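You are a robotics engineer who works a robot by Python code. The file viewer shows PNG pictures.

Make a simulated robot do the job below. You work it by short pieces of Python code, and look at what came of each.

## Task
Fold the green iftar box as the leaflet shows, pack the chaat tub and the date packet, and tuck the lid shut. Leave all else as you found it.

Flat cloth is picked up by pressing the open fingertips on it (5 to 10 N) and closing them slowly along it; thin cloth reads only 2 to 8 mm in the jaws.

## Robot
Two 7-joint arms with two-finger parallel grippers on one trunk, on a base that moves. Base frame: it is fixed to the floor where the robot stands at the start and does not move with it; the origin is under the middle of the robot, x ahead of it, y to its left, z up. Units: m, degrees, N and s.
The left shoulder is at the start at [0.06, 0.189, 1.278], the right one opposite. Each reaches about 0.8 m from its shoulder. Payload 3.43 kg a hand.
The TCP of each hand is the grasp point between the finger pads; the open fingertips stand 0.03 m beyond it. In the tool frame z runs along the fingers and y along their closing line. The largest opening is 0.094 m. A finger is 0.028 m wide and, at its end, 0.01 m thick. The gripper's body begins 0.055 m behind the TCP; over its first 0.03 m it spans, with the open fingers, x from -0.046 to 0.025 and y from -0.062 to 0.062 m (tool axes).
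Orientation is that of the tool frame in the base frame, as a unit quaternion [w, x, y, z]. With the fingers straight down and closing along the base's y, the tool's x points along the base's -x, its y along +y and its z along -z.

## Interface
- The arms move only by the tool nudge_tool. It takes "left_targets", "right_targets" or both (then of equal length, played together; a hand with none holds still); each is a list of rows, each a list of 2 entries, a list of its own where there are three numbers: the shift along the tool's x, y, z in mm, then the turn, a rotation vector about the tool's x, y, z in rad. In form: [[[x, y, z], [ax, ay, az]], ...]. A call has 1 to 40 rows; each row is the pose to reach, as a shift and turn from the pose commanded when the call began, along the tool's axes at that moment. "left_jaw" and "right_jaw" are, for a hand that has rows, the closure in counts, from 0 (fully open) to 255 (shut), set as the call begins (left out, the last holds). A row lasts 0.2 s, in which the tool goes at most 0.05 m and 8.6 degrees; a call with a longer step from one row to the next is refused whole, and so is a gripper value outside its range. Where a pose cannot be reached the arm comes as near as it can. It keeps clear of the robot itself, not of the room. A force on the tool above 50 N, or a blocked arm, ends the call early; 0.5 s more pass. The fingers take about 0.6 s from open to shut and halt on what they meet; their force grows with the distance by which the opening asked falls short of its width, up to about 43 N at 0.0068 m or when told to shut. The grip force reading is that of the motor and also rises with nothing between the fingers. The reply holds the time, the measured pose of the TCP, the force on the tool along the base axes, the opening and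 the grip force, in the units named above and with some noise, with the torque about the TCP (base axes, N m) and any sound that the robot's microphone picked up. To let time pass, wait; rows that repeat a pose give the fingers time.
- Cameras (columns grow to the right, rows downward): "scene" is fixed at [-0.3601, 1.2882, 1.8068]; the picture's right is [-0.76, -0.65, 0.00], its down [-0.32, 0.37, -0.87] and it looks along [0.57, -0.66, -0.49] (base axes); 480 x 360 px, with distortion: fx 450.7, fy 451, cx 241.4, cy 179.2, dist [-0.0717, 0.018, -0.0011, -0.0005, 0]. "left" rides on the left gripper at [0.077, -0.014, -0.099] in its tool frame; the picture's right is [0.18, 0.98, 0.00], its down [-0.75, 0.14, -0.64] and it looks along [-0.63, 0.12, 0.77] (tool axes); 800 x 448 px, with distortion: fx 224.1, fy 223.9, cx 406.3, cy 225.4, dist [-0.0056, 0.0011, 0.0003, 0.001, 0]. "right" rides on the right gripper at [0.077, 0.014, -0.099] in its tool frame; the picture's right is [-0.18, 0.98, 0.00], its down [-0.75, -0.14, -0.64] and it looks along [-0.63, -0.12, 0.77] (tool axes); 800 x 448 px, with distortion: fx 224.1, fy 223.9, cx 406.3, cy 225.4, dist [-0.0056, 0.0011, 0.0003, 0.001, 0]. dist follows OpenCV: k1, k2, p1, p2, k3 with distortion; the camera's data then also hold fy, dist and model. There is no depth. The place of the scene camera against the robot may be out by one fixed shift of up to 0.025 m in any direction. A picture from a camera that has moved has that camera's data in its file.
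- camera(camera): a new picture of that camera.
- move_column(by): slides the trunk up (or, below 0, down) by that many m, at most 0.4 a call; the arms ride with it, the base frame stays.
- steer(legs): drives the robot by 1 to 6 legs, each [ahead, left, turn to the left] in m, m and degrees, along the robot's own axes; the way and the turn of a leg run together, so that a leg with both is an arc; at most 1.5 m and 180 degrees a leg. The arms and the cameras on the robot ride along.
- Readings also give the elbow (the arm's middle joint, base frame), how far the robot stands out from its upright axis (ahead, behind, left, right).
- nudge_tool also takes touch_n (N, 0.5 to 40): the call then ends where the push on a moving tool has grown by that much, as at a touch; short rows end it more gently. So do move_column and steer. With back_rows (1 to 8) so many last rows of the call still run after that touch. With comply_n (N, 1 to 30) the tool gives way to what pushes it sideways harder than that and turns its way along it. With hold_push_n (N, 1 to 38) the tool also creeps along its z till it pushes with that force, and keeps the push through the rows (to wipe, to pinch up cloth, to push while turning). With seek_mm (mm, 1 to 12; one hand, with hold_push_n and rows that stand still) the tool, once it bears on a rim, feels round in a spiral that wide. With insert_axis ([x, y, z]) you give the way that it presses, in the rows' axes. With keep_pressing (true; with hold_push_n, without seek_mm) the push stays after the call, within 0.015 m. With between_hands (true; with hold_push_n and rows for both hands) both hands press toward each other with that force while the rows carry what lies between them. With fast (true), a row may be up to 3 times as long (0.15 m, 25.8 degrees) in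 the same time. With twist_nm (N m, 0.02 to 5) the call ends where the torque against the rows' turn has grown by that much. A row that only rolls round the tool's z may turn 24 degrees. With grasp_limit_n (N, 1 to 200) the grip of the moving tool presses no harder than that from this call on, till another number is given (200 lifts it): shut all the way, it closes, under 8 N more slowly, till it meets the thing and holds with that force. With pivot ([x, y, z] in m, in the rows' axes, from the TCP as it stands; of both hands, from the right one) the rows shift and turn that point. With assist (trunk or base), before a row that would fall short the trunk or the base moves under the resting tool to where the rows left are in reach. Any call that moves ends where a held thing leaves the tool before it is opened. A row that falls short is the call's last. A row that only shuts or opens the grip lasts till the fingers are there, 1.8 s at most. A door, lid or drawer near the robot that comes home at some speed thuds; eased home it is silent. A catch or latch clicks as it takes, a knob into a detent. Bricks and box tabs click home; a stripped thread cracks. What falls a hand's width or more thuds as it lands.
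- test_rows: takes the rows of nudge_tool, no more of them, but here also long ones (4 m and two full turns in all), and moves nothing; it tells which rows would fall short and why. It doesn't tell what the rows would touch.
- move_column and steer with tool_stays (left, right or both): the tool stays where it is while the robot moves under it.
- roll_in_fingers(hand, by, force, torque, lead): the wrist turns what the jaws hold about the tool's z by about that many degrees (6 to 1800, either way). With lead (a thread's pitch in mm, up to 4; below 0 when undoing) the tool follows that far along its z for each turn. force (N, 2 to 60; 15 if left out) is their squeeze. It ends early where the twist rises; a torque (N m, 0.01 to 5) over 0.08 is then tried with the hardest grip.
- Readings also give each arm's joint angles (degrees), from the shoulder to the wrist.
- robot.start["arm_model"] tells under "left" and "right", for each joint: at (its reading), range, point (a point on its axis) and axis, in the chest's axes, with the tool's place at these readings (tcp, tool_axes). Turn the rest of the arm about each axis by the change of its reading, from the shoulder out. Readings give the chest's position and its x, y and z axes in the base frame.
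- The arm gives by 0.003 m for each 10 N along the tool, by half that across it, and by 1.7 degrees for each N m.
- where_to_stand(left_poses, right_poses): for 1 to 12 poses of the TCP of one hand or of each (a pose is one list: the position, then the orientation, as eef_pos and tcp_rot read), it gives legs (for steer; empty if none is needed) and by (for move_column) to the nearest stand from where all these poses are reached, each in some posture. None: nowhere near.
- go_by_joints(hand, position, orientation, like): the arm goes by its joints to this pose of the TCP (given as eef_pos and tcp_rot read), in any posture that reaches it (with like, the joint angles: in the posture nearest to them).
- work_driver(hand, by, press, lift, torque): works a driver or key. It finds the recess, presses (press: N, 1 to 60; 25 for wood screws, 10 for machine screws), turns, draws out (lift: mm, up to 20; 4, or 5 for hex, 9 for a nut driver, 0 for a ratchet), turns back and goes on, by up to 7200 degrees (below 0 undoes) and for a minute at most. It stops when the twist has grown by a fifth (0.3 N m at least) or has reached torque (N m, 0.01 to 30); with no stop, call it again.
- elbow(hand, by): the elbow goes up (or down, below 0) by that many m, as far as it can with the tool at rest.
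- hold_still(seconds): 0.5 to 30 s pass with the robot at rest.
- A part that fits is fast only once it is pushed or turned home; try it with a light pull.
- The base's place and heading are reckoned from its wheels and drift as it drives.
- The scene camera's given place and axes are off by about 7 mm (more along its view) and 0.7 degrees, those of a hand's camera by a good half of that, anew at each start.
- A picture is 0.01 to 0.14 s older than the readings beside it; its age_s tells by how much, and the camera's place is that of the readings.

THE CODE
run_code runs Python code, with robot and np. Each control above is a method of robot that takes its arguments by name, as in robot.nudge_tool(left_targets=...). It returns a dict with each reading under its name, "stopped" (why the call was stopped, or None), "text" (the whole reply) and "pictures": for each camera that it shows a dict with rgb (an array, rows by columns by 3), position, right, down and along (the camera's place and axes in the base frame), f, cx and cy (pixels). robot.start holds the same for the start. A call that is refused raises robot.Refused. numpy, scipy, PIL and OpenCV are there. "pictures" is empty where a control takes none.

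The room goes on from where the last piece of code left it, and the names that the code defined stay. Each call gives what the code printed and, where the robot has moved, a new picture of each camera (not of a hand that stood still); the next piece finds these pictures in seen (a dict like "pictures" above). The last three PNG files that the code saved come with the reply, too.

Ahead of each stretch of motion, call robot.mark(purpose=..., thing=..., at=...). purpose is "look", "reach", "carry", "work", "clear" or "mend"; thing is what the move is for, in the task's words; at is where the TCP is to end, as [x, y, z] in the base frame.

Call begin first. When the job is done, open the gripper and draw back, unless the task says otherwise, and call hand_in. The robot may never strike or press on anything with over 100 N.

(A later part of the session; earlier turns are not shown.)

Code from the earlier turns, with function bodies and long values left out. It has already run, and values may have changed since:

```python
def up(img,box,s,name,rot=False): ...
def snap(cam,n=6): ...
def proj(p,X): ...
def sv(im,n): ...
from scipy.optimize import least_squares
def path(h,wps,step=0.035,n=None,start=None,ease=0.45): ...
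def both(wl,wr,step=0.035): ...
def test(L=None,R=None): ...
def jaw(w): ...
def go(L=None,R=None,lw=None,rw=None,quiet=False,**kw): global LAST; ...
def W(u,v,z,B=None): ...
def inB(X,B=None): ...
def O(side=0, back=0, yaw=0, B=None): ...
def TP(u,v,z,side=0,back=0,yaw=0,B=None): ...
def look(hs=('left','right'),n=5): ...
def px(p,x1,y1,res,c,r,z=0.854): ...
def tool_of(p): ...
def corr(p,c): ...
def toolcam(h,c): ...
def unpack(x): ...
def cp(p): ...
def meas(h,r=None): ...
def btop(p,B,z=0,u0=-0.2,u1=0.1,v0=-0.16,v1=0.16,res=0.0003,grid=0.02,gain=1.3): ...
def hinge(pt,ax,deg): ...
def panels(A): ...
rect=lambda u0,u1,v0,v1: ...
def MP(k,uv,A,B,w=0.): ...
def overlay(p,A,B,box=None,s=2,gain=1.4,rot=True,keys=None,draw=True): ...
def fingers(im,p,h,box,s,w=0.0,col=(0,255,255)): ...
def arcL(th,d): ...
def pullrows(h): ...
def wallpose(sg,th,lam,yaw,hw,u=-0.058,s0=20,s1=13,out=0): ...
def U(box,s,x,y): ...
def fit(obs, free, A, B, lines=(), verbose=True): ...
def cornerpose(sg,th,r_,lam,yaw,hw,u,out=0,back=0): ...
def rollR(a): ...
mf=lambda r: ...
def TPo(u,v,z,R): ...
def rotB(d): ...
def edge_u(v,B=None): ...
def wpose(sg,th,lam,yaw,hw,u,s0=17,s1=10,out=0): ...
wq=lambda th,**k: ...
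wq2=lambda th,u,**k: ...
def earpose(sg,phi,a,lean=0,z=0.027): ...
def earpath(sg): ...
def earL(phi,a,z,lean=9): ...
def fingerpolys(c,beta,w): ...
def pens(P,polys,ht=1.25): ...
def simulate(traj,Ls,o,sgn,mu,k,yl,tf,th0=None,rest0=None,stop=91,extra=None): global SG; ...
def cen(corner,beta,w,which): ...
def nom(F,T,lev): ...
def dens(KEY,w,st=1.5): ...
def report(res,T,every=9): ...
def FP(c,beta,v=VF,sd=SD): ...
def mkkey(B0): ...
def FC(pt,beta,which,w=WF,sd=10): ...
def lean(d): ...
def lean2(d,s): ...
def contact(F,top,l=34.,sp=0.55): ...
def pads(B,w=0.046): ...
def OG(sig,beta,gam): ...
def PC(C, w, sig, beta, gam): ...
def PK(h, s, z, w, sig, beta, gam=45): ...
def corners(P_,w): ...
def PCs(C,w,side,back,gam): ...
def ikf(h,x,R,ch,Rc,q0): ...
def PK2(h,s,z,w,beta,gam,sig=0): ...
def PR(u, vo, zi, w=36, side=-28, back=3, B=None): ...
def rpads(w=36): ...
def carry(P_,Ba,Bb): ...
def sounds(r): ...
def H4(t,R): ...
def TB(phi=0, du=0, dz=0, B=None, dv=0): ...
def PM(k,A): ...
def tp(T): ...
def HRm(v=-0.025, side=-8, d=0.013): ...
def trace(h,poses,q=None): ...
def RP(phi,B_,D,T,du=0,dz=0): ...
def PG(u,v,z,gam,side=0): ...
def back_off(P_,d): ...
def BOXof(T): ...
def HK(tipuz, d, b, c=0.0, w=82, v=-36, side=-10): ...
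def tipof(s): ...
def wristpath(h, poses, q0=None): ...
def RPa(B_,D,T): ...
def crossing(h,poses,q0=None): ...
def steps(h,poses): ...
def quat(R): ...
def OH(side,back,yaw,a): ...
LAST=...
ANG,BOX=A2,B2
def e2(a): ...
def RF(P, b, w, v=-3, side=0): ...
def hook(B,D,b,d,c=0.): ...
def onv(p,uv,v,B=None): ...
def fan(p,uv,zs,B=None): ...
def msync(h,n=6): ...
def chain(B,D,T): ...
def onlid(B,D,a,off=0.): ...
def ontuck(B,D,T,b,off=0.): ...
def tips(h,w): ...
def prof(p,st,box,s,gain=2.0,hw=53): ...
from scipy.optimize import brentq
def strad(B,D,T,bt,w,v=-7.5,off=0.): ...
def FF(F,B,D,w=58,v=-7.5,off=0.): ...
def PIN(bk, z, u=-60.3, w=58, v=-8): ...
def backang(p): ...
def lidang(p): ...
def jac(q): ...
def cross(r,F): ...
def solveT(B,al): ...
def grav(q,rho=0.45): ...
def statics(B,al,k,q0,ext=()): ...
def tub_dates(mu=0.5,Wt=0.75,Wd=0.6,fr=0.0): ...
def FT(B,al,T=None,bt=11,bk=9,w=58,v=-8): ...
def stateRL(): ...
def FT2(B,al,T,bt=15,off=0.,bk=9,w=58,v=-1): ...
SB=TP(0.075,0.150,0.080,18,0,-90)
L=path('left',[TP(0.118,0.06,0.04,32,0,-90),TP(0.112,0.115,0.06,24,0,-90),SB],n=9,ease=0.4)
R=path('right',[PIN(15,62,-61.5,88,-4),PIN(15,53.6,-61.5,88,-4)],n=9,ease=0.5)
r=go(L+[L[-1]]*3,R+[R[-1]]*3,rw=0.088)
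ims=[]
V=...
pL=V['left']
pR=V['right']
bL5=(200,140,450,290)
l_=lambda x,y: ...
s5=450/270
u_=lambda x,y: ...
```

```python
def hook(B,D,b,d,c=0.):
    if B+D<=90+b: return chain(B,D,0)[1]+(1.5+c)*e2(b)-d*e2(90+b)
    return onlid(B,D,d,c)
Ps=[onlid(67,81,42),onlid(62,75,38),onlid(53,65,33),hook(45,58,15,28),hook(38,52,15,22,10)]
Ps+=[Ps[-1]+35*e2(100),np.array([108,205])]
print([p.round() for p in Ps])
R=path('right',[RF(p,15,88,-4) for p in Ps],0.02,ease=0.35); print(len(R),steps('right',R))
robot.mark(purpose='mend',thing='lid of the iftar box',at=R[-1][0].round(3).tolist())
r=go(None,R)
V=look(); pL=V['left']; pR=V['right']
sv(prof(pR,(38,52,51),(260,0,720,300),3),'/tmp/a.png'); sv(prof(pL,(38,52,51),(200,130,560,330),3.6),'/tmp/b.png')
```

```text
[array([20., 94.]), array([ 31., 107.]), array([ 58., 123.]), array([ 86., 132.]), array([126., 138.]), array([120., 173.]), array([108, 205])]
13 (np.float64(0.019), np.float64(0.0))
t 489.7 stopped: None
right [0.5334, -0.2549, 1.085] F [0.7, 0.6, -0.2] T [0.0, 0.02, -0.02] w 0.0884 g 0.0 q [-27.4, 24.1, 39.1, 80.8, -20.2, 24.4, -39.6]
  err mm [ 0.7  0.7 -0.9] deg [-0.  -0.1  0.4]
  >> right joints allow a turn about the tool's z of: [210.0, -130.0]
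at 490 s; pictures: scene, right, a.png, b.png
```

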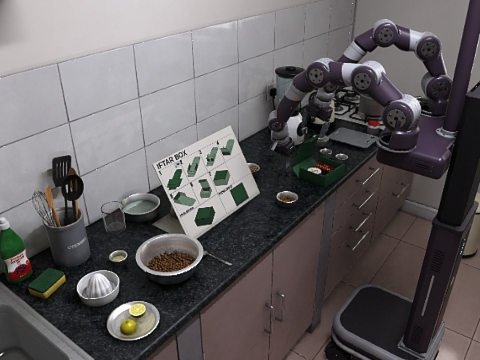

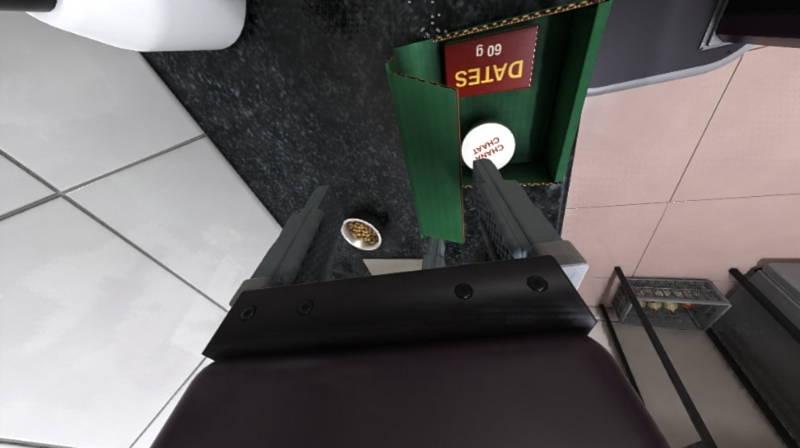

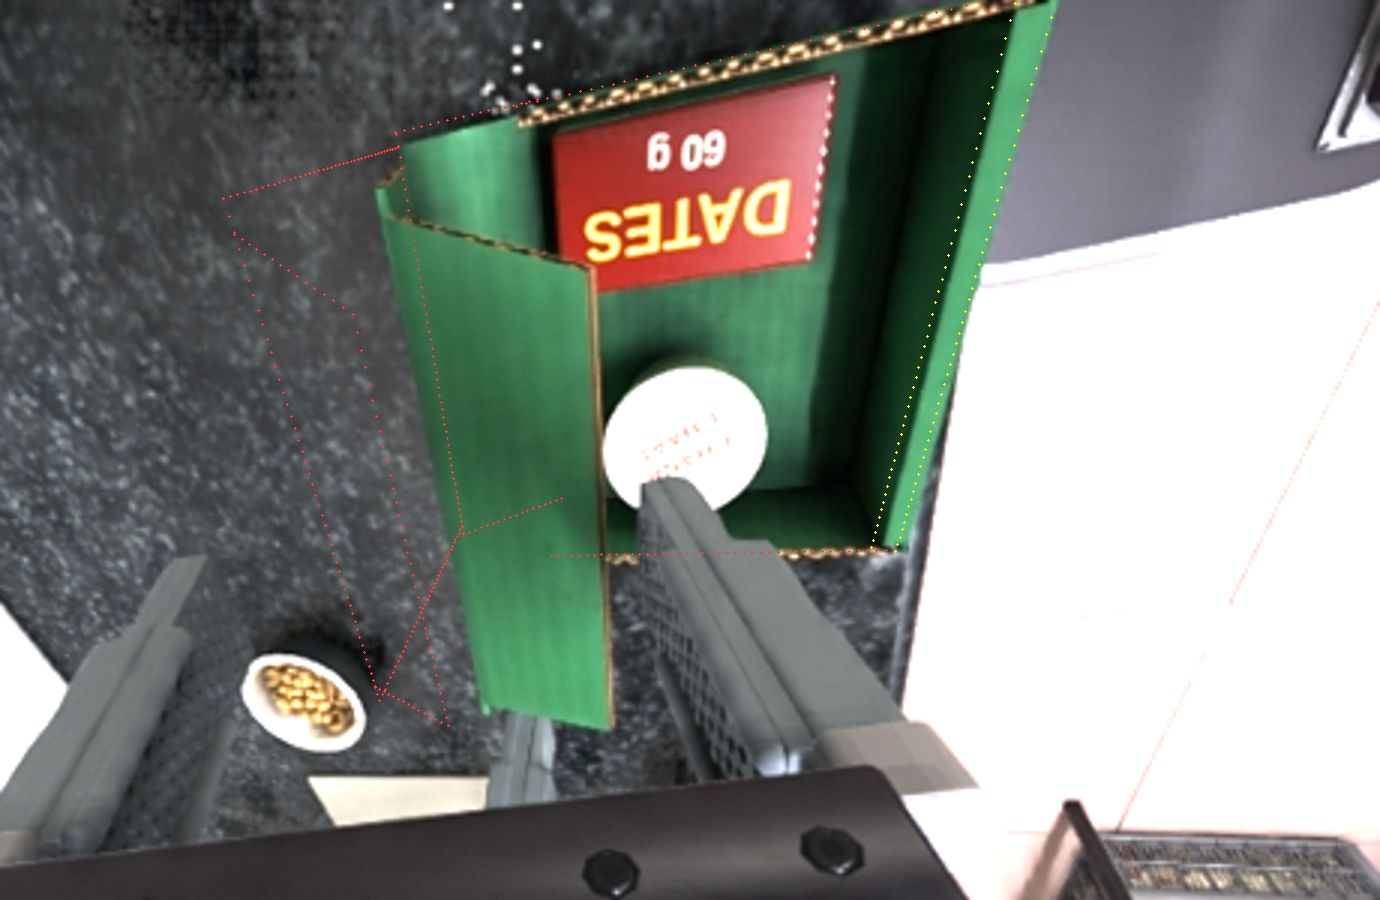

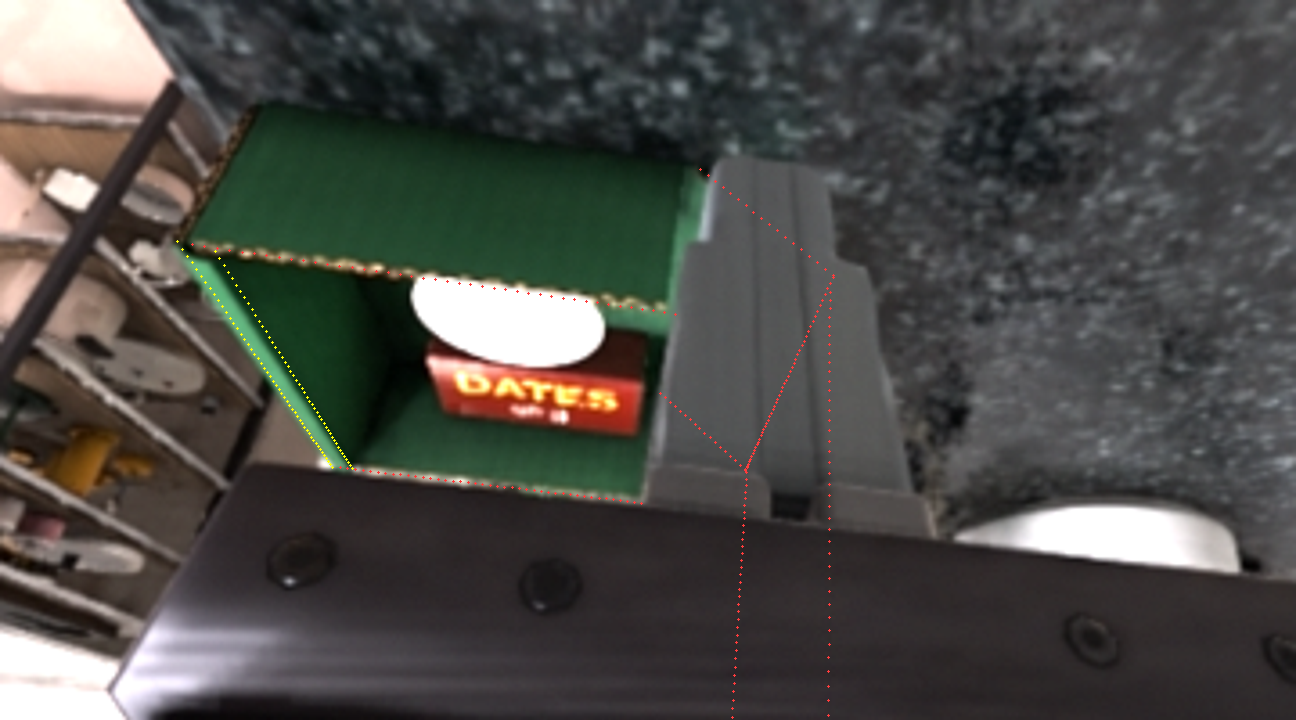

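```python
b6=(260,0,720,300); u_=lambda x,y:U(b6,3,x,y)
def P3(x,v): return W(x[0]/1000,v/1000,x[1]/1000)
def f(x):
    HD,C,Tp=chain(*x[:3]); q=cp(pR); dv=x[4]
    o=[proj(q,P3(HD,-76.7+dv))[0]-u_(401,146),proj(q,P3(C,-72.5+dv))[0]-u_(379,190),proj(q,P3(C,72.5+dv))[0]-u_(484,716),proj(q,P3(Tp,-x[3]+dv))[0]-u_(593,266),proj(q,P3(Tp,x[3]+dv))[0]-u_(611,728)]
    return np.concatenate(o)
s=least_squares(f,[45,60,51,55,0]); print(s.x.round(1),s.fun.round(1),[c.round(1) for c in chain(*s.x[:3])]); REST=s.x[:3]
print('dates',fan(pR,[u_(557,135),u_(838,72),u_(812,263),u_(600,292)],[25]))
X=np.array(fan(pR,[u_(603,445),u_(622,395),u_(700,366),u_(755,392),u_(768,435),u_(750,485),u_(718,512),u_(615,485)],[39])[0])[:,:2]
c=least_squares(lambda c:np.linalg.norm(X-c[:2],axis=1)-c[2],[12,37,30]); print('tub',c.x.round(1),c.fun.round(1))
print('wall top',fan(pR,[u_(1014,15),u_(882,547)],[55]),'wall foot',fan(pR,[u_(935,40),u_(853,485)],[0]))
```

```text
[44.4 60.5 52.9 57.1  4. ] [ 1.3 -0.3  1.1  0.2 -1.3 -0.2  0.8 -0.1 -1.7 -0.2] [array([105.5,  38.1]), array([ 73.8, 157. ]), array([ 31.3, 174.4])]
dates [[[56.7, -66.5, 25.0], [-25.8, -67.8, 25.0], [-26.8, -18.3, 25.0], [43.7, -17.9, 25.0]]]
tub [11.7 38.3 31.1] [-0.1  1.3 -0.2 -0.2 -0.7  0.1  1.1 -1.3]
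wall top [[[-58.4, -72.7, 55.0], [-61.5, 75.2, 55.0]]] wall foot [[[-55.4, -69.8, 0.0], [-60.9, 76.3, 0.0]]]
at 490 s; pictures: none, as the robot has not moved
```

```python
def need(B_,al,k,q0,Pt,Pd):
    # friction coefficient needed when wall and things share the hold
    def g(mu):
        ext=[(a,np.array([-P,-min(mu*P,0.33)])) for (a,_),P in zip(tub_dates(),(Pt,Pd))]
        Bq=brentq(lambda B:statics(B,al,k,q0,ext)[3],62,92); q,N,f,res=statics(Bq,al,k,q0,ext); return f/N-mu,q
    mu=brentq(lambda m:g(m)[0],0.01,3); return round(mu,2),g(mu)[1].round(1)
for Tr in (51.5,56.5,61):
  for k in (1.8,2.6):
    print('Tr',Tr,'k',k,[(Pt+Pd,*need(0,-1.5,k,np.array([45.5,60,Tr]),Pt,Pd)) for Pt,Pd in ((0,0),(0.2,0.18),(0.35,0.3),(0.45,0.45))])
```

```text
Tr 51.5 k 1.8 [(0, 0.81, array([ 73.3, 108.2,  68.5])), (0.38, 0.29, array([ 75.2, 106.3,  70.8])), (0.6499999999999999, 0.18, array([ 76.7, 104.8,  72.6])), (0.9, 0.12, array([ 78. , 103.5,  74.2]))]
Tr 51.5 k 2.6 [(0, 0.84, array([ 73.4, 108.1,  68.6])), (0.38, 0.39, array([ 74.6, 106.9,  70.1])), (0.6499999999999999, 0.27, array([ 75.6, 105.9,  71.3])), (0.9, 0.2, array([ 76.5, 105. ,  72.4]))]
Tr 56.5 k 1.8 [(0, 1.09, array([ 74.9, 106.6,  70.5])), (0.38, 0.34, array([ 76.8, 104.7,  72.8])), (0.6499999999999999, 0.2, array([ 78.3, 103.2,  74.6])), (0.9, 0.14, array([ 79.7, 101.8,  76.2]))]
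Tr 56.5 k 2.6 [(0, 1.13, array([ 75. , 106.5,  70.6])), (0.38, 0.46, array([ 76.3, 105.2,  72.1])), (0.6499999999999999, 0.31, array([ 77.3, 104.2,  73.3])), (0.9, 0.23, array([ 78.2, 103.3,  74.4]))]
Tr 61 k 1.8 [(0, 1.51, array([ 76.4, 105.1,  72.3])), (0.38, 0.39, array([ 78.3, 103.2,  74.5])), (0.6499999999999999, 0.23, array([ 79.8, 101.7,  76.4])), (0.9, 0.15, array([ 81.2, 100.3,  78. ]))]
Tr 61 k 2.6 [(0, 1.57, array([ 76.5, 105. ,  72.4])), (0.38, 0.54, array([ 77.7, 103.8,  73.8])), (0.6499999999999999, 0.35, array([ 78.8, 102.7,  75.1])), (0.9, 0.25, array([ 79.7, 101.8,  76.2]))]
at 490 s; pictures: none, as the robot has not moved
```

```python
msync('right')
def CT(u,z,b,v,side=0): return TP(u/1000,v/1000,z/1000,side,b,90)
way=[CT(45,203,16,-8),CT(8,195,20,-16),CT(-14,160,27,-26),CT(-3,108,34,-36),CT(36,64,37,-42),CT(68,38,37,-42),CT(76,23,37,-42)]
Ra=path('right',way,0.03,ease=0.5); Rb=path('right',[CT(47.5,23,37,-42)],n=6,start=way[-1],ease=0.6)
R=Ra+Rb; print(len(R),steps('right',R))
for p_,R_ in R:
    t_=inB(p_+R_[:,2]*0.03)*1000; b_=np.degrees(np.arccos(-R_[2,2])); d_=np.array([31.3,174.4])-t_[[0,2]]
    print(t_.round(),round(b_),'across',round(d_@e2(b_)),'along',round(d_@e2(90+b_)))
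ch=np.array(LAST['chest position']); Rc=np.array(LAST['chest axes']).T
ext=[CT(60,32,37,-15),CT(62,37,37,38),CT(22,37,37,38)]
test(None,R+ext); trace('right',R[::2]+ext); print(wristpath('right',R+ext))
```

```text
18 (np.float64(0.03), np.float64(4.2))
[ 54.  -6. 201.] 16 across -29 along -19
[ 36. -10. 202.] 17 across -13 along -26
[ 14. -14. 198.] 19 across 8 along -27
[ -5. -20. 184.] 23 across 30 along -23
[-14. -26. 159.] 27 across 47 along -7
[ -9. -32. 131.] 31 across 57 along 16
[ -1. -37. 104.] 34 across 67 along 40
[ 16. -40.  82.] 36 across 66 along 66
[ 36. -42.  64.] 37 across 63 along 91
[ 55. -42.  50.] 37 across 56 along 114
[ 69. -42.  36.] 37 across 53 along 133
[ 76. -42.  23.] 37 across 55 along 148
[ 73. -42.  23.] 37 across 58 along 146
[ 68. -42.  23.] 37 across 62 along 143
[ 62. -42.  23.] 37 across 67 along 139
[ 56. -42.  23.] 37 across 72 along 136
[ 51. -42.  23.] 37 across 76 along 133
[ 47. -42.  23.] 37 across 78 along 131
every row is in reach
right [ 0.521 -0.257  1.094] [ 0.27 -0.02 -0.96] [-28.  21.  41.  83. -22.  24. -37.] 0.0
right [ 0.479 -0.263  1.091] [ 0.33 -0.02 -0.94] [-32.   8.  55.  86. -37.  20. -18.] 0.0
right [ 0.446 -0.272  1.051] [ 0.45 -0.03 -0.89] [-37. -12.  91.  70. -62.  21.  10.] 0.0
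right [ 0.455 -0.283  0.993] [ 0.56 -0.04 -0.83] [ -37.    2.   93.   66. -108.   24.   57.] 0.0
right [ 0.491 -0.291  0.953] [ 0.6  -0.05 -0.8 ] [ -33.   17.   93.   53. -119.   25.   64.] 0.0
right [ 0.524 -0.294  0.925] [ 0.6  -0.05 -0.8 ] [ -29.   29.   87.   44. -121.   24.   62.] 0.0
right [ 0.527 -0.294  0.912] [ 0.6  -0.05 -0.8 ] [ -29.   33.   87.   41. -122.   24.   63.] 0.0
right [ 0.516 -0.293  0.912] [ 0.6  -0.05 -0.8 ] [ -30.   32.   89.   42. -122.   25.   64.] 0.0
right [ 0.505 -0.292  0.912] [ 0.6  -0.05 -0.8 ] [ -31.   30.   91.   42. -122.   25.   66.] 0.0
right [ 0.517 -0.266  0.921] [ 0.6  -0.05 -0.8 ] [ -34.   33.   83.   45. -115.   25.   61.] 0.0
right [ 0.523 -0.213  0.926] [ 0.6  -0.05 -0.8 ] [ -40.   41.   71.   47. -102.   26.   53.] 0.0
right [ 0.483 -0.21   0.926] [ 0.6  -0.05 -0.8 ] [ -45.   35.   77.   49. -103.   29.   59.] 0.0
[(21.7, -9.2), (18.1, -10.3), (12.1, -12.2), (3.0, -15.3), (-7.3, -18.7), (-16.4, -21.2), (-24.4, -23.2), (-27.6, -23.0), (-29.2, -22.6), (-28.3, -21.5), (-27.4, -20.7), (-27.3, -20.4), (-27.6, -20.5), (-28.2, -20.8), (-28.9, -21.1), (-29.5, -21.4), (-30.1, -21.7), (-30.4, -21.9), (-24.5, -23.1), (-15.2, -26.1), (-17.8, -28.3)]
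at 490 s; pictures: scene
```

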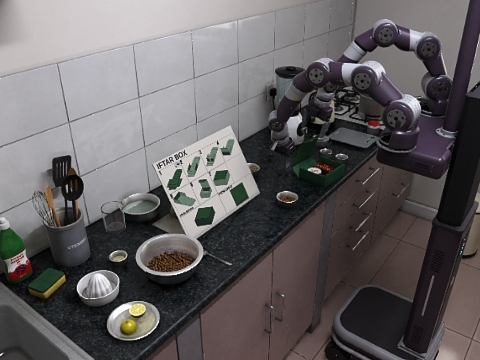

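```python
robot.mark(purpose='mend',thing='date packet',at=Rb[-1][0].round(3).tolist())
r=go(None,Ra,rw=0.003)
V=look(); pL=V['left']; pR=V['right']; print(tips('right',0.0)[0])
sv(prof(pR,REST,(200,20,640,300),3),'/tmp/a.png'); sv(prof(pL,REST,(200,130,460,290),5),'/tmp/b.png')
```

```text
t 492.5 stopped: None
right [0.5289, -0.292, 0.9113] F [1.2, 0.7, 2.8] T [-0.05, -0.04, -0.03] w 0.0035 g 0.0 q [-28.9, 33.7, 82.1, 47.0, -124.6, 24.6, 66.2]
  err mm [-2.7  0.5  0.8] deg [ 0.1  0.1 -0. ]
  >> right joints allow a turn about the tool's z of: [120.0, -260.0]
[ 73.3 -41.7  23.8]
at 493 s; pictures: scene, right, a.png, b.png
```

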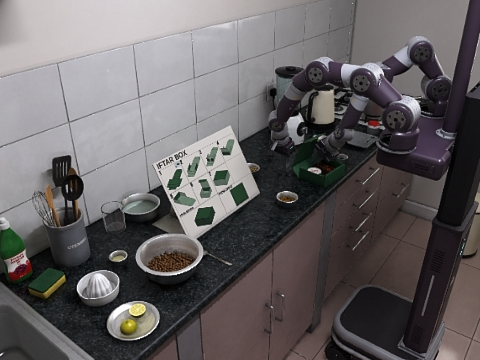

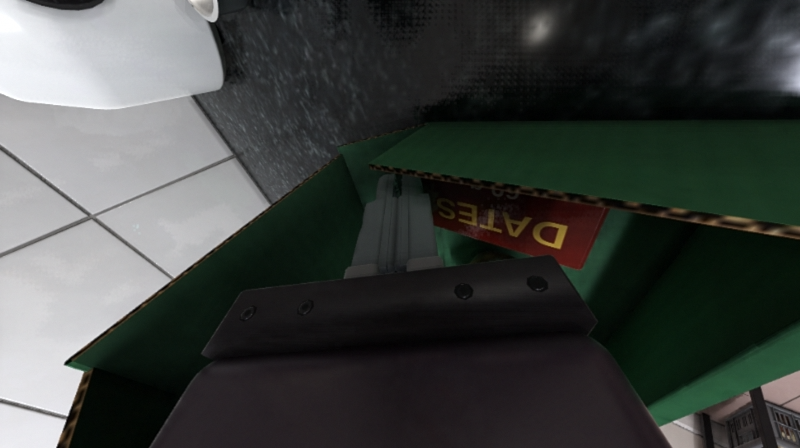

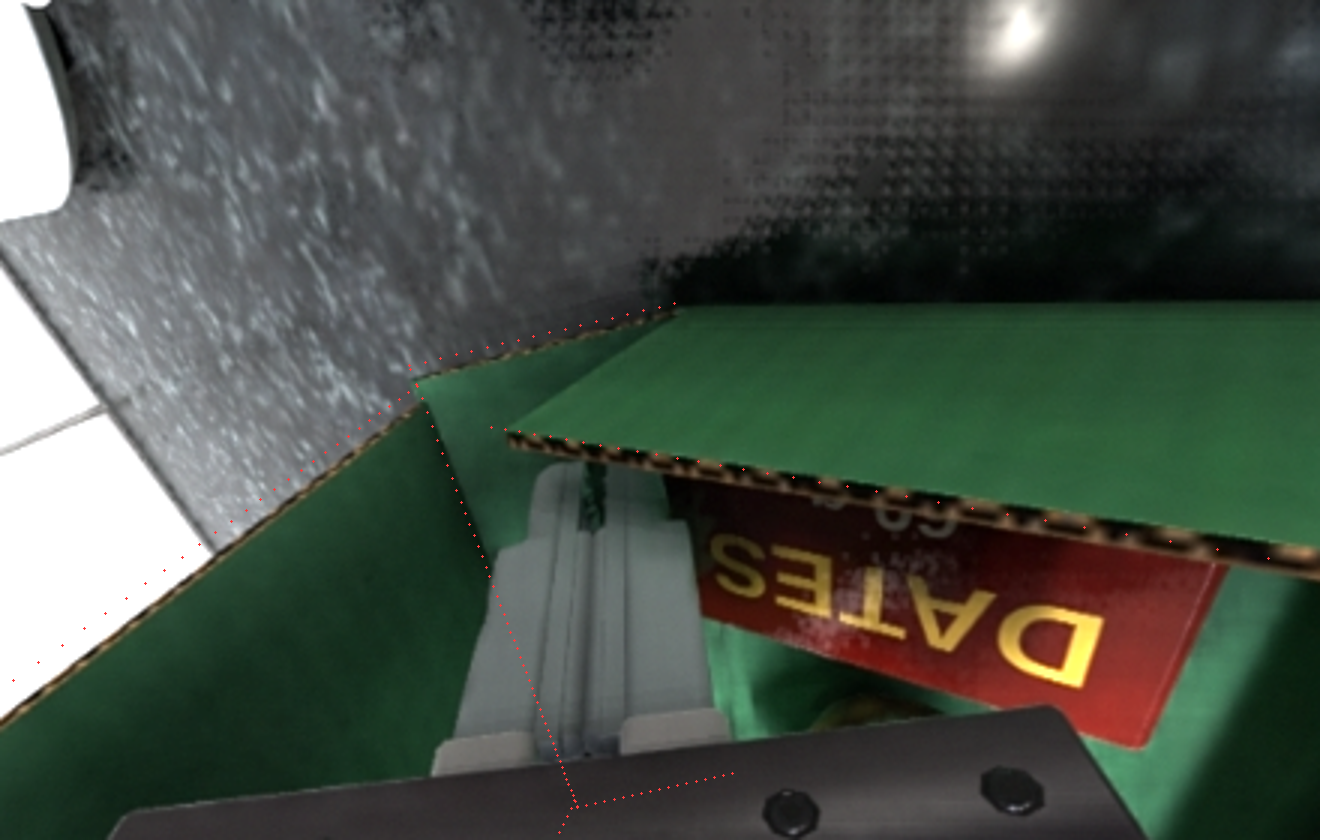

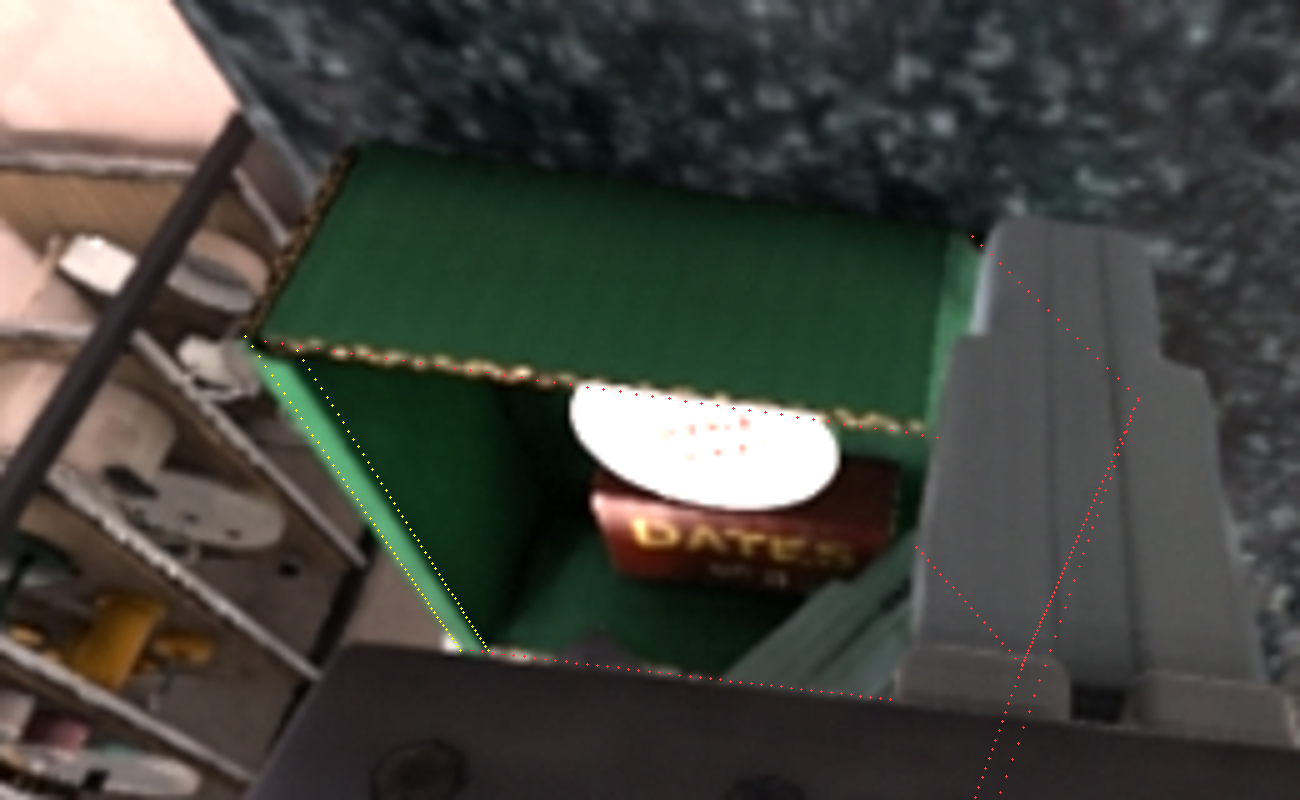

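```python
b7=(200,20,640,300); u_=lambda x,y:U(b7,3,x,y)
print('dates front',fan(pR,[u_(1146,748),u_(1226,572)],[25]))
msync('right'); t0=tips('right',0.0)[0]; print(t0)
R=path('right',[CT(t0[0]+0.3,t0[2]+1.6,37,-42)],n=1); R+=path('right',[CT(t0[0]-23.5,t0[2]+1.6,37,-42)],n=7,start=R[-1],ease=0.6)
r=go(None,R+[R[-1]]*3); print(r.get('right_mean force'))
V=look(); pL=V['left']; pR=V['right']; print(tips('right',0.0)[0])
sv(prof(pR,REST,(300,80,760,400),3,3.0),'/tmp/a.png'); sv(prof(pL,REST,(200,130,460,290),5,2.5),'/tmp/b.png')
```

```text
dates front [[[-28.1, -21.0, 25.0], [-27.5, -54.7, 25.0]]]
[ 73.3 -41.7  23.8]
t 494.8 stopped: None
right [0.5069, -0.2911, 0.9111] F [0.6, 0.9, 1.3] T [0.01, -0.04, -0.02] w 0.0034 g 0.1 q [-31.3, 30.2, 86.1, 48.7, -124.7, 26.7, 68.8]
  err mm [ 1.2 -0.3 -0.6] deg [-0.4 -0.1 -0. ]
  >> right joints allow a turn about the tool's z of: [110.0, -260.0]
[0.43, 0.64, 0.64]
[ 51.1 -42.3  24.8]
at 495 s; pictures: scene, right, a.png, b.png
```

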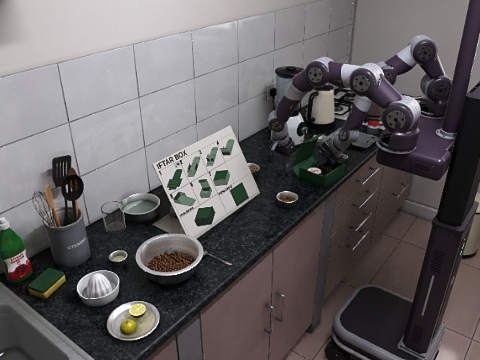

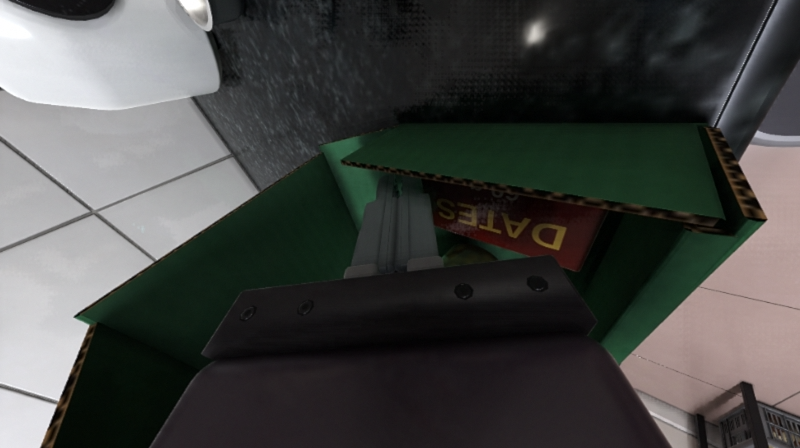

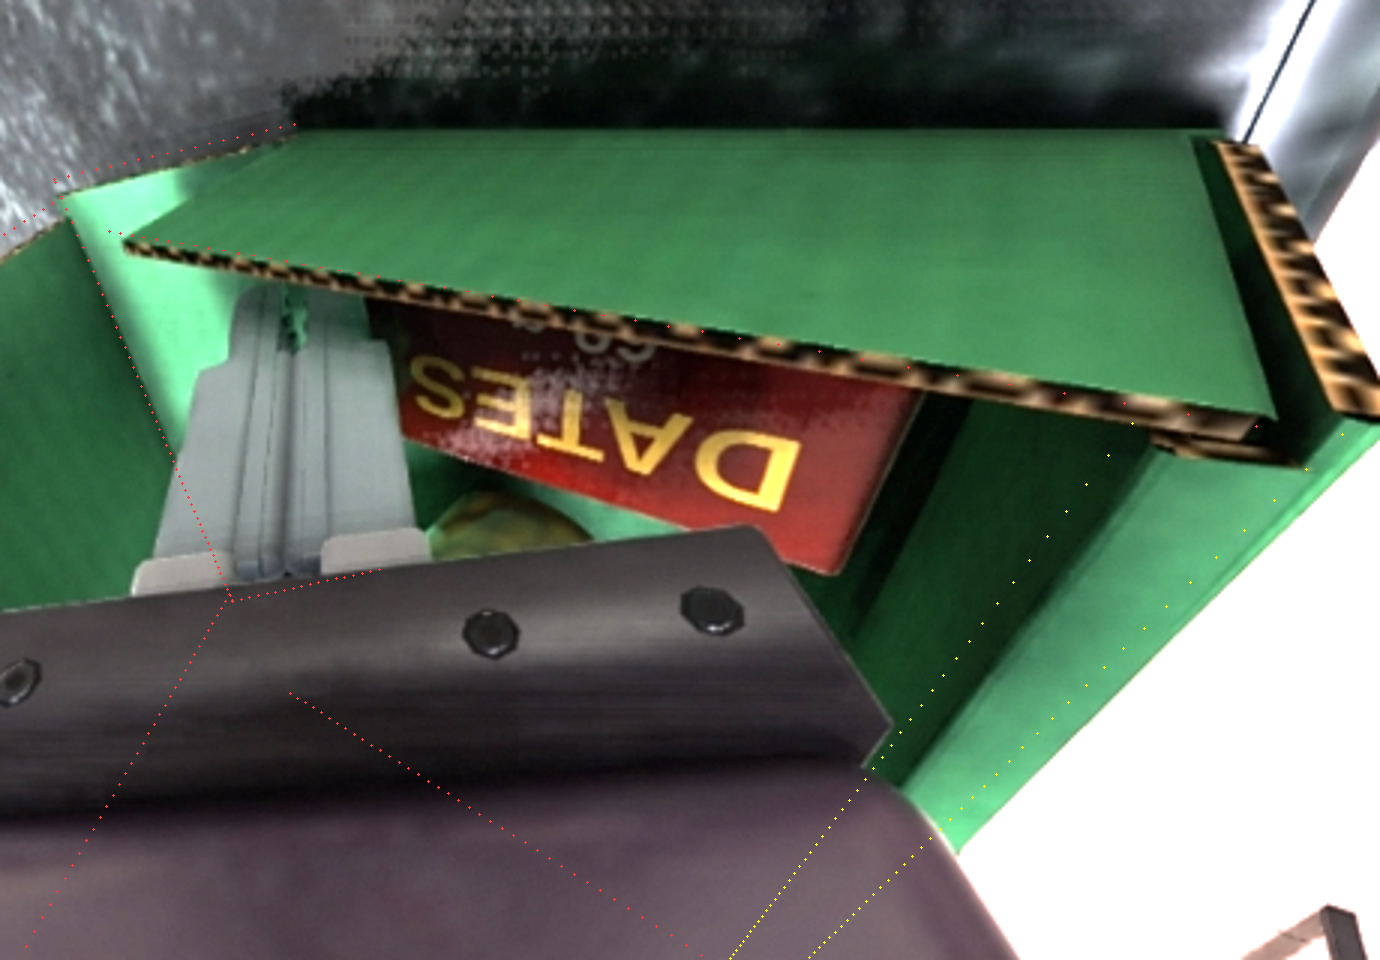

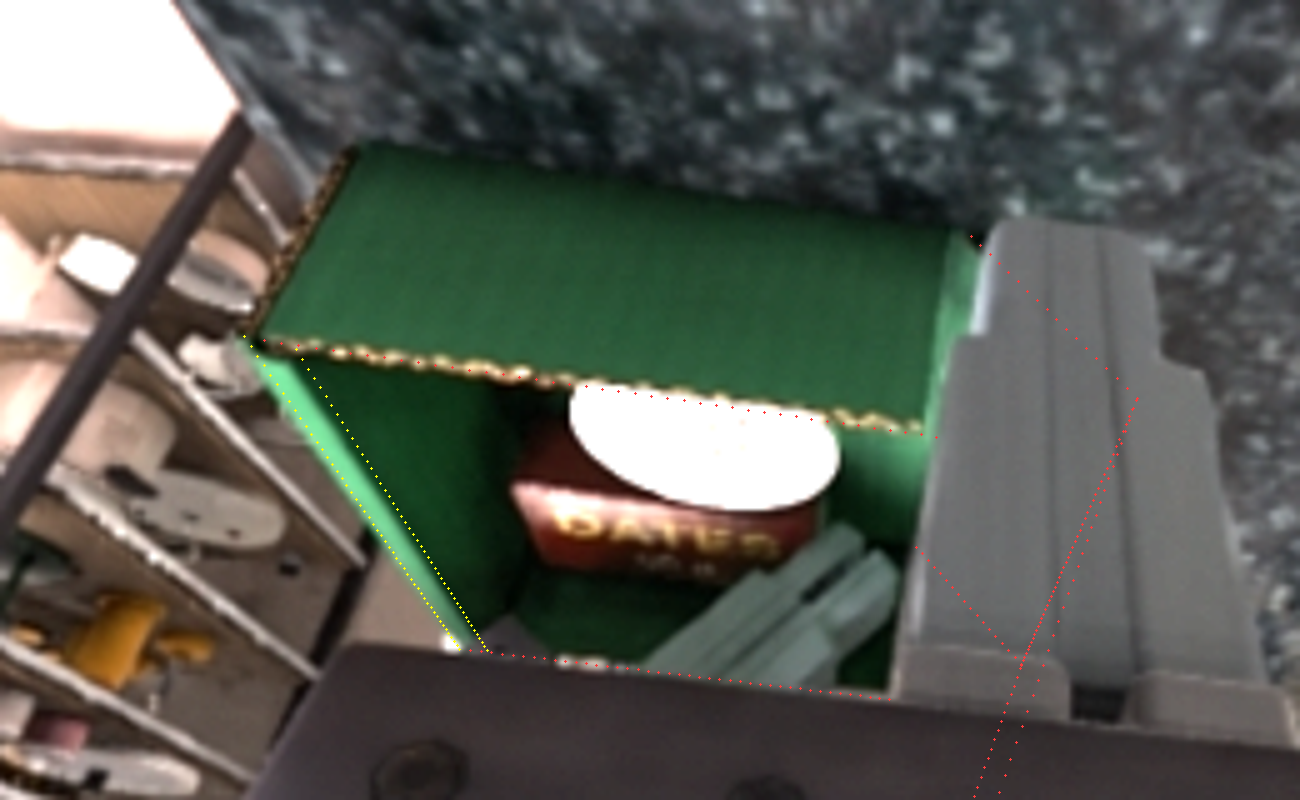

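```python
b8=(300,80,760,400); u_=lambda x,y:U(b8,3,x,y)
print('dates front',fan(pR,[u_(838,574),u_(922,398)],[25]),'wall top',fan(pR,[u_(1160,452),u_(903,785)],[55]),'outer',fan(pR,[u_(1375,425),u_(958,850)],[55]),'foot',fan(pR,[u_(975,400),u_(858,630)],[0]),'side rear',fan(pR,[u_(125,247)],[55]))
l_=lambda x,y:U((200,130,460,290),5,x,y)
print('L dates',fan(pL,[l_(511,487),l_(548,567)],[25]),'L wall top',fan(pL,[l_(285,362),l_(478,640)],[55]))
p16=snap('right',24); g=(np.clip(p16['rgb']/255.,0,1)**0.45*380).clip(0,255).astype(np.uint8); up(g,(550,195,700,330),7,'/tmp/a.png')
```

```text
dates front [[[-49.8, -19.3, 25.0], [-49.7, -53.9, 25.0]]] wall top [[[-60.0, -73.0, 55.0], [-61.0, -18.0, 55.0]]] outer [[[-67.1, -78.0, 55.0], [-68.9, -9.5, 55.0]]] foot [[[-58.5, -38.7, 0.0], [-59.7, 20.5, 0.0]]] side rear [[[61.3, -73.9, 55.0]]]
L dates [[[-48.8, -25.3, 25.0], [-48.3, -75.8, 25.0]]] L wall top [[[-61.6, 70.0, 55.0], [-58.6, -67.4, 55.0]]]
at 495 s; pictures: a.png
```

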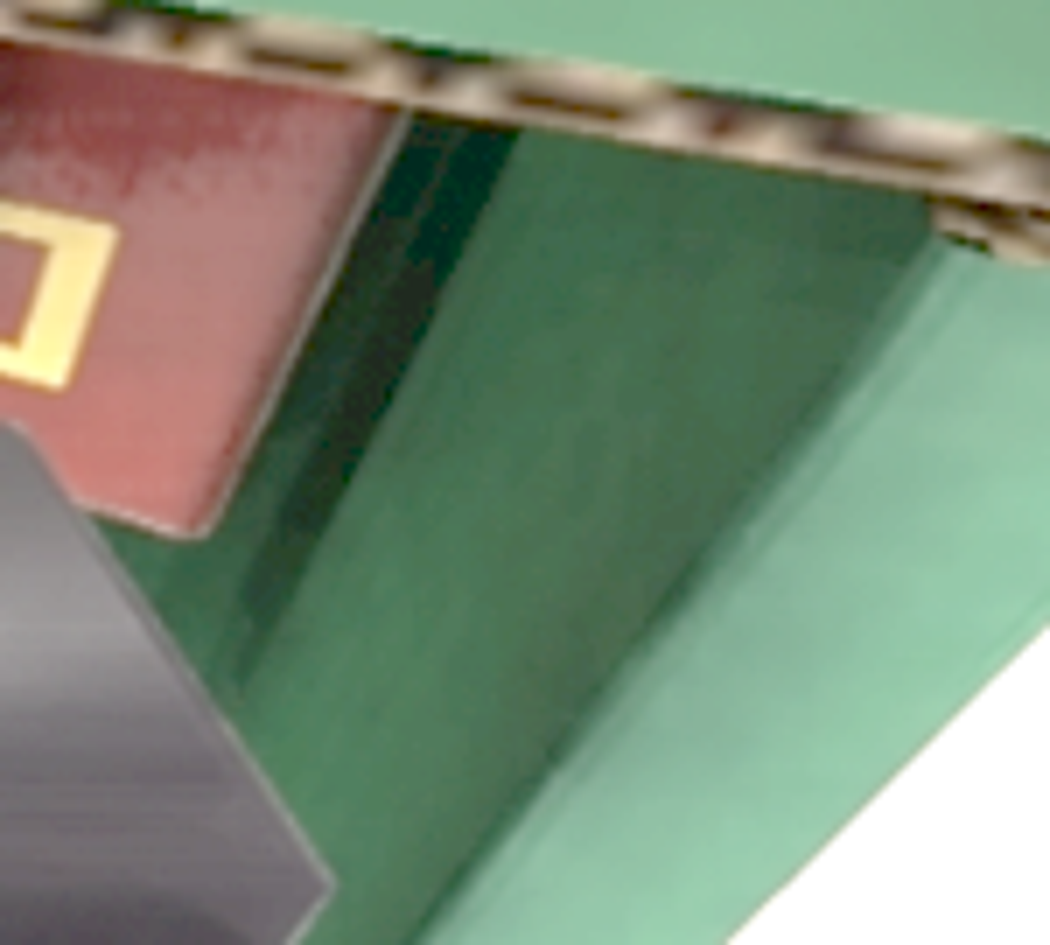

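```python
msync('right'); t0=tips('right',0.0)[0]
Ra=path('right',[CT(t0[0]-5.2,t0[2],37,-42)],n=3,ease=0.6); Ra+=[Ra[-1]]
Rb=path('right',[CT(56,31,37,-32),CT(66,38,37,5),CT(64,39,37,38.5)],n=7,start=Ra[-1],ease=0.5)
Rc_=path('right',[CT(24,39,37,38.5)],n=8,start=Rb[-1],ease=0.6)
robot.mark(purpose='mend',thing='chaat tub',at=Rc_[-1][0].round(3).tolist())
r=go(None,Ra+Rb+Rc_+[Rc_[-1]]*3); print(r.get('right_mean force'))
V=look(); pL=V['left']; pR=V['right']; print(tips('right',0.0)[0])
sv(prof(pR,REST,(330,20,800,340),3,2.5),'/tmp/a.png'); sv(prof(pL,REST,(200,130,460,290),5,2.0),'/tmp/b.png')
```

```text
t 499.3 stopped: None
right [0.4844, -0.2091, 0.9259] F [1.6, 0.5, 3.5] T [0.02, -0.05, -0.01] w 0.0033 g 0.1 q [-44.5, 36.6, 72.6, 53.8, -106.6, 29.0, 62.8]
  err mm [-1.1 -1.  -0.8] deg [ 0.2 -0.1 -0.1]
  >> right joints allow a turn about the tool's z of: [130.0, -260.0]
[0.7, 0.57, 1.02]
[23.  37.4 38.3]
at 499 s; pictures: scene, right, a.png, b.png
```

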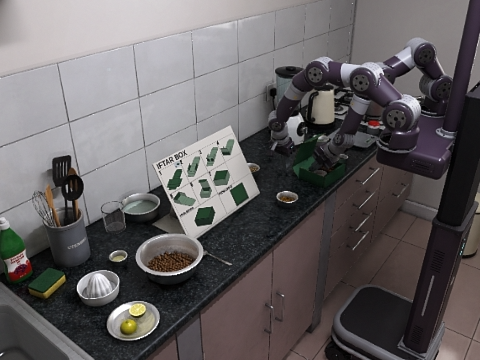

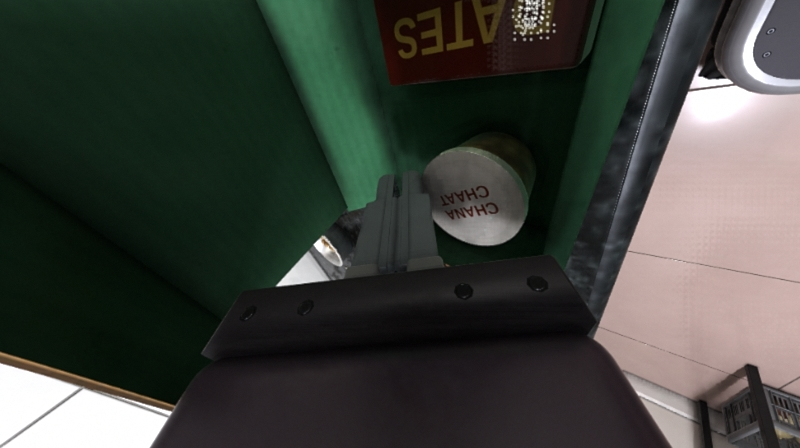

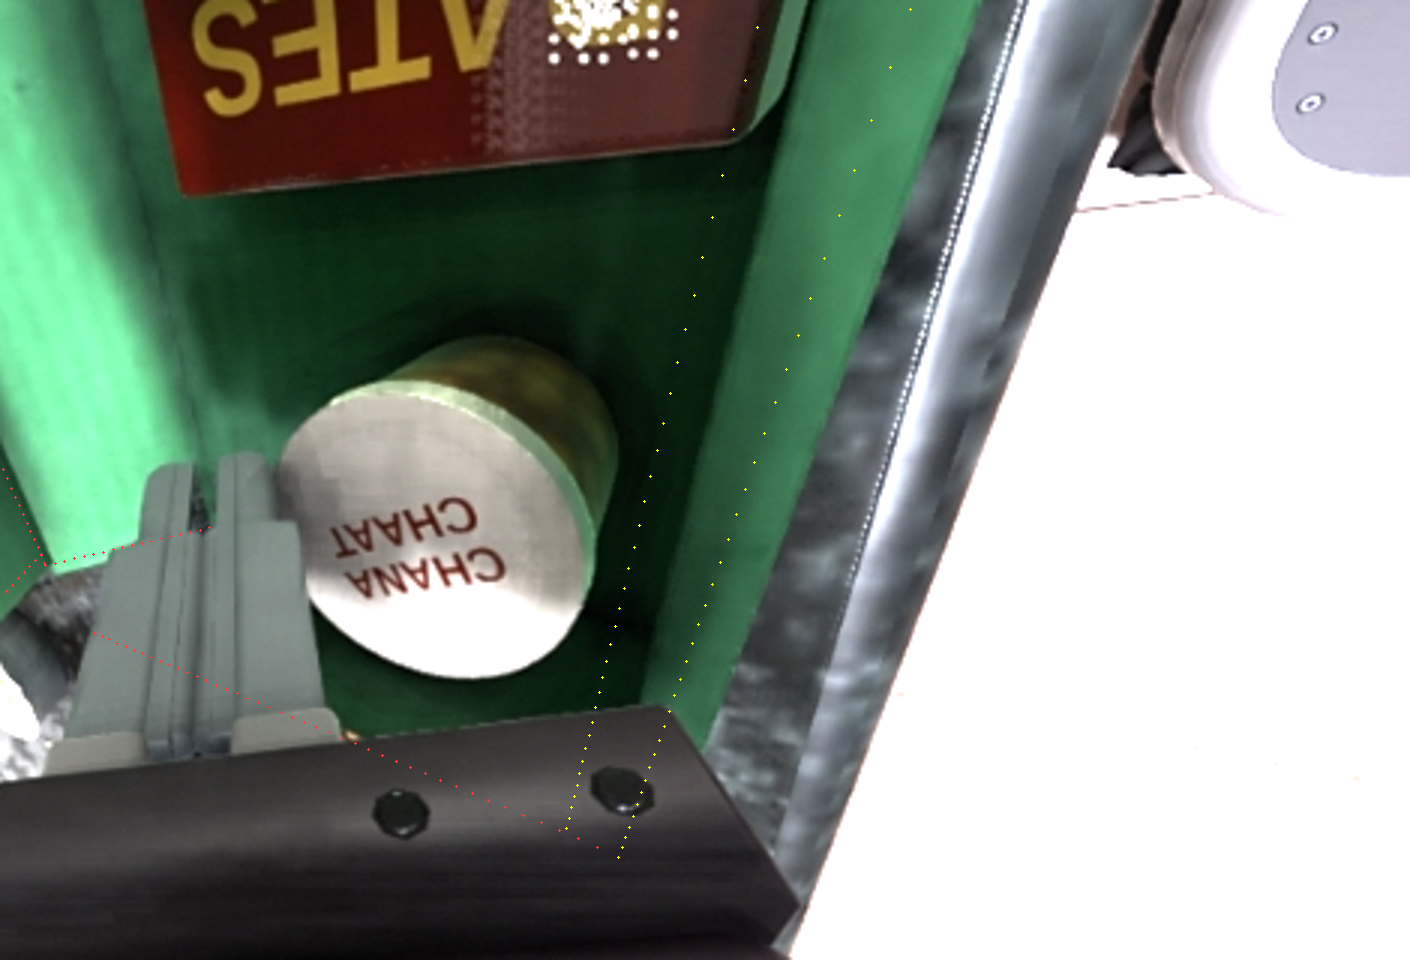

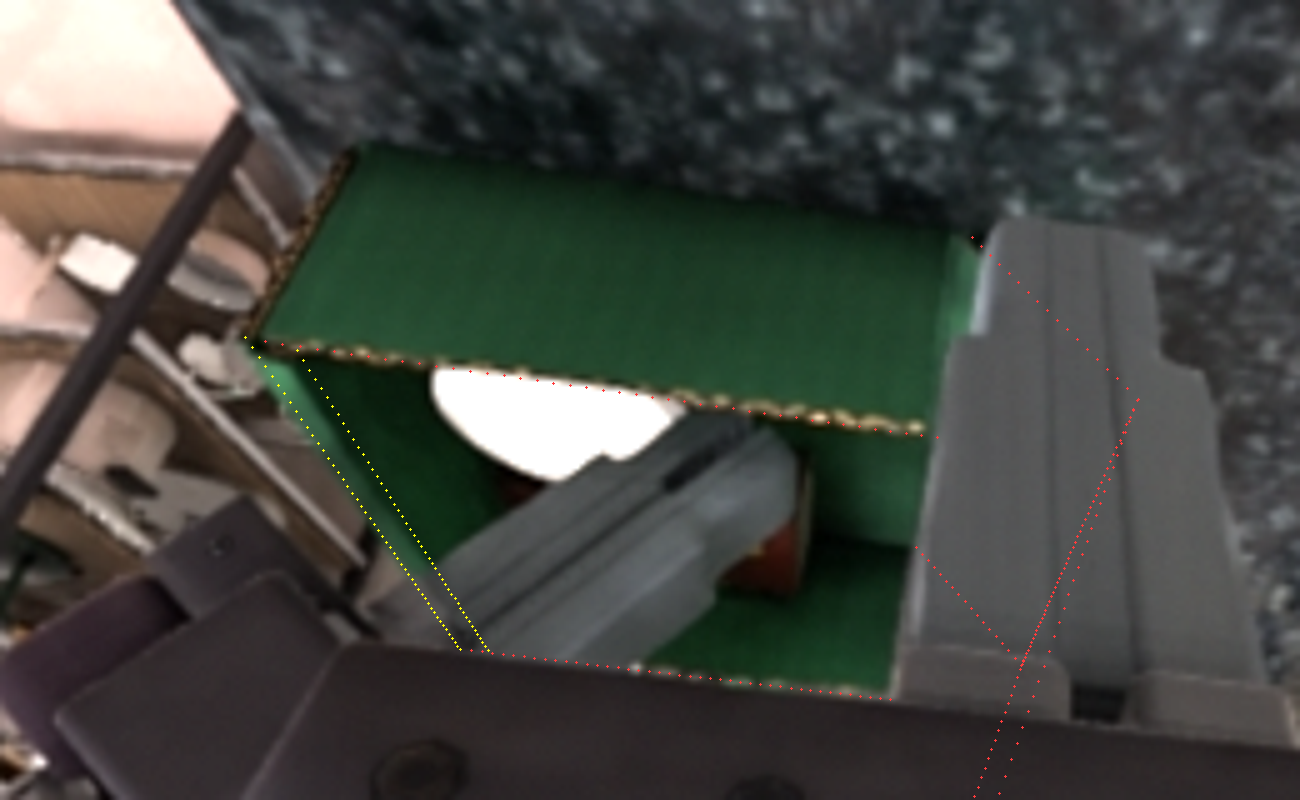

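```python
b9=(330,20,800,340); u_=lambda x,y:U(b9,3,x,y)
print('dates front',fan(pR,[u_(740,135),u_(780,5)],[25]),'wall top',fan(pR,[u_(810,10),u_(640,700)],[55]),'outer',fan(pR,[u_(975,10),u_(708,745)],[55]))
X=np.array(fan(pR,[u_(279,470),u_(310,420),u_(385,389),u_(470,410),u_(545,475),u_(583,560),u_(572,625),u_(530,665),u_(470,678),u_(380,657),u_(315,605)],[39])[0])[:,:2]
c=least_squares(lambda c:np.linalg.norm(X-c[:2],axis=1)-c[2],[-20,37,30]); print('tub',c.x.round(1),c.fun.round(1),'front',c.x[0]-c.x[2])
l_=lambda x,y:U((200,130,460,290),5,x,y)
print('L tub',fan(pL,[l_(431,385),l_(445,420),l_(490,458),l_(550,481)],[39]))
```

```text
dates front [[[-55.1, -19.8, 25.0], [-55.8, -30.6, 25.0]]] wall top [[[-60.8, -31.7, 55.0], [-62.8, 39.7, 55.0]]] outer [[[-69.7, -30.2, 55.0], [-71.6, 44.1, 55.0]]]
tub [-21.3  36.9  29.6] [-0.7 -0.2  0.9  0.5 -0.4 -0.4 -0.1  0.  -0.1  0.5  0.1] front -50.846569413604584
L tub [[[-47.0, 44.1, 39.0], [-47.7, 29.9, 39.0], [-41.1, 14.9, 39.0], [-28.3, 7.3, 39.0]]]
at 499 s; pictures: none, as the robot has not moved
```

```python
msync('right'); t0=tips('right',0.0)[0]
Ra=path('right',[CT(t0[0]-5.8,t0[2]+0.3,37,t0[1])],n=3,ease=0.6); Ra+=[Ra[-1]]
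Rb=path('right',[CT(t0[0]-3,t0[2]+10,37,t0[1]),CT(-2,90,35,28),CT(-16,145,28,14),CT(-8,186,20,3)],0.028,start=Ra[-1],ease=0.5)
print(len(Rb),steps('right',Ra+Rb)); 
for p_,R_ in Rb:
    t_=inB(p_+R_[:,2]*0.03)*1000; b_=np.degrees(np.arccos(-R_[2,2])); d_=np.array([31.3,174.4])-t_[[0,2]]
    print(t_.round(),round(b_),'across',round(d_@e2(b_)),'along',round(d_@e2(90+b_)))
r=go(None,Ra+Rb)
V=look(n=12); pL=V['left']; pR=V['right']; print(tips('right',0.0)[0])
sv(prof(pR,REST,(180,20,500,260),4,2.0),'/tmp/a.png'); sv(prof(pL,REST,(200,130,460,290),5,2.0),'/tmp/b.png')
```

```text
8 (np.float64(0.026), np.float64(3.5))
[20. 37. 52.] 37 across 83 along 91
[11. 34. 69.] 36 across 79 along 73
[-1. 28. 88.] 35 across 76 along 52
[ -9.  23. 111.] 32 across 68 along 32
[-15.  17. 135.] 29 across 60 along 12
[-16.  11. 157.] 26 across 50 along -4
[-12.   6. 174.] 22 across 40 along -16
[ -8.   3. 186.] 20 across 33 along -24
t 502.2 stopped: None
right [0.4603, -0.2416, 1.0757] F [-0.7, 0.1, 0.3] T [-0.02, -0.05, 0.02] w 0.0036 g 0.1 q [-36.9, 23.5, 29.6, 105.3, -64.2, 14.9, 14.4]
  err mm [ 2.3  0.9 -2.5] deg [-0.1  0.1  0.1]
  >> right joints allow a turn about the tool's z of: [200.0, -200.0]
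[ -5.8   4.  183.4]
at 502 s; pictures: scene, right, a.png, b.png
```

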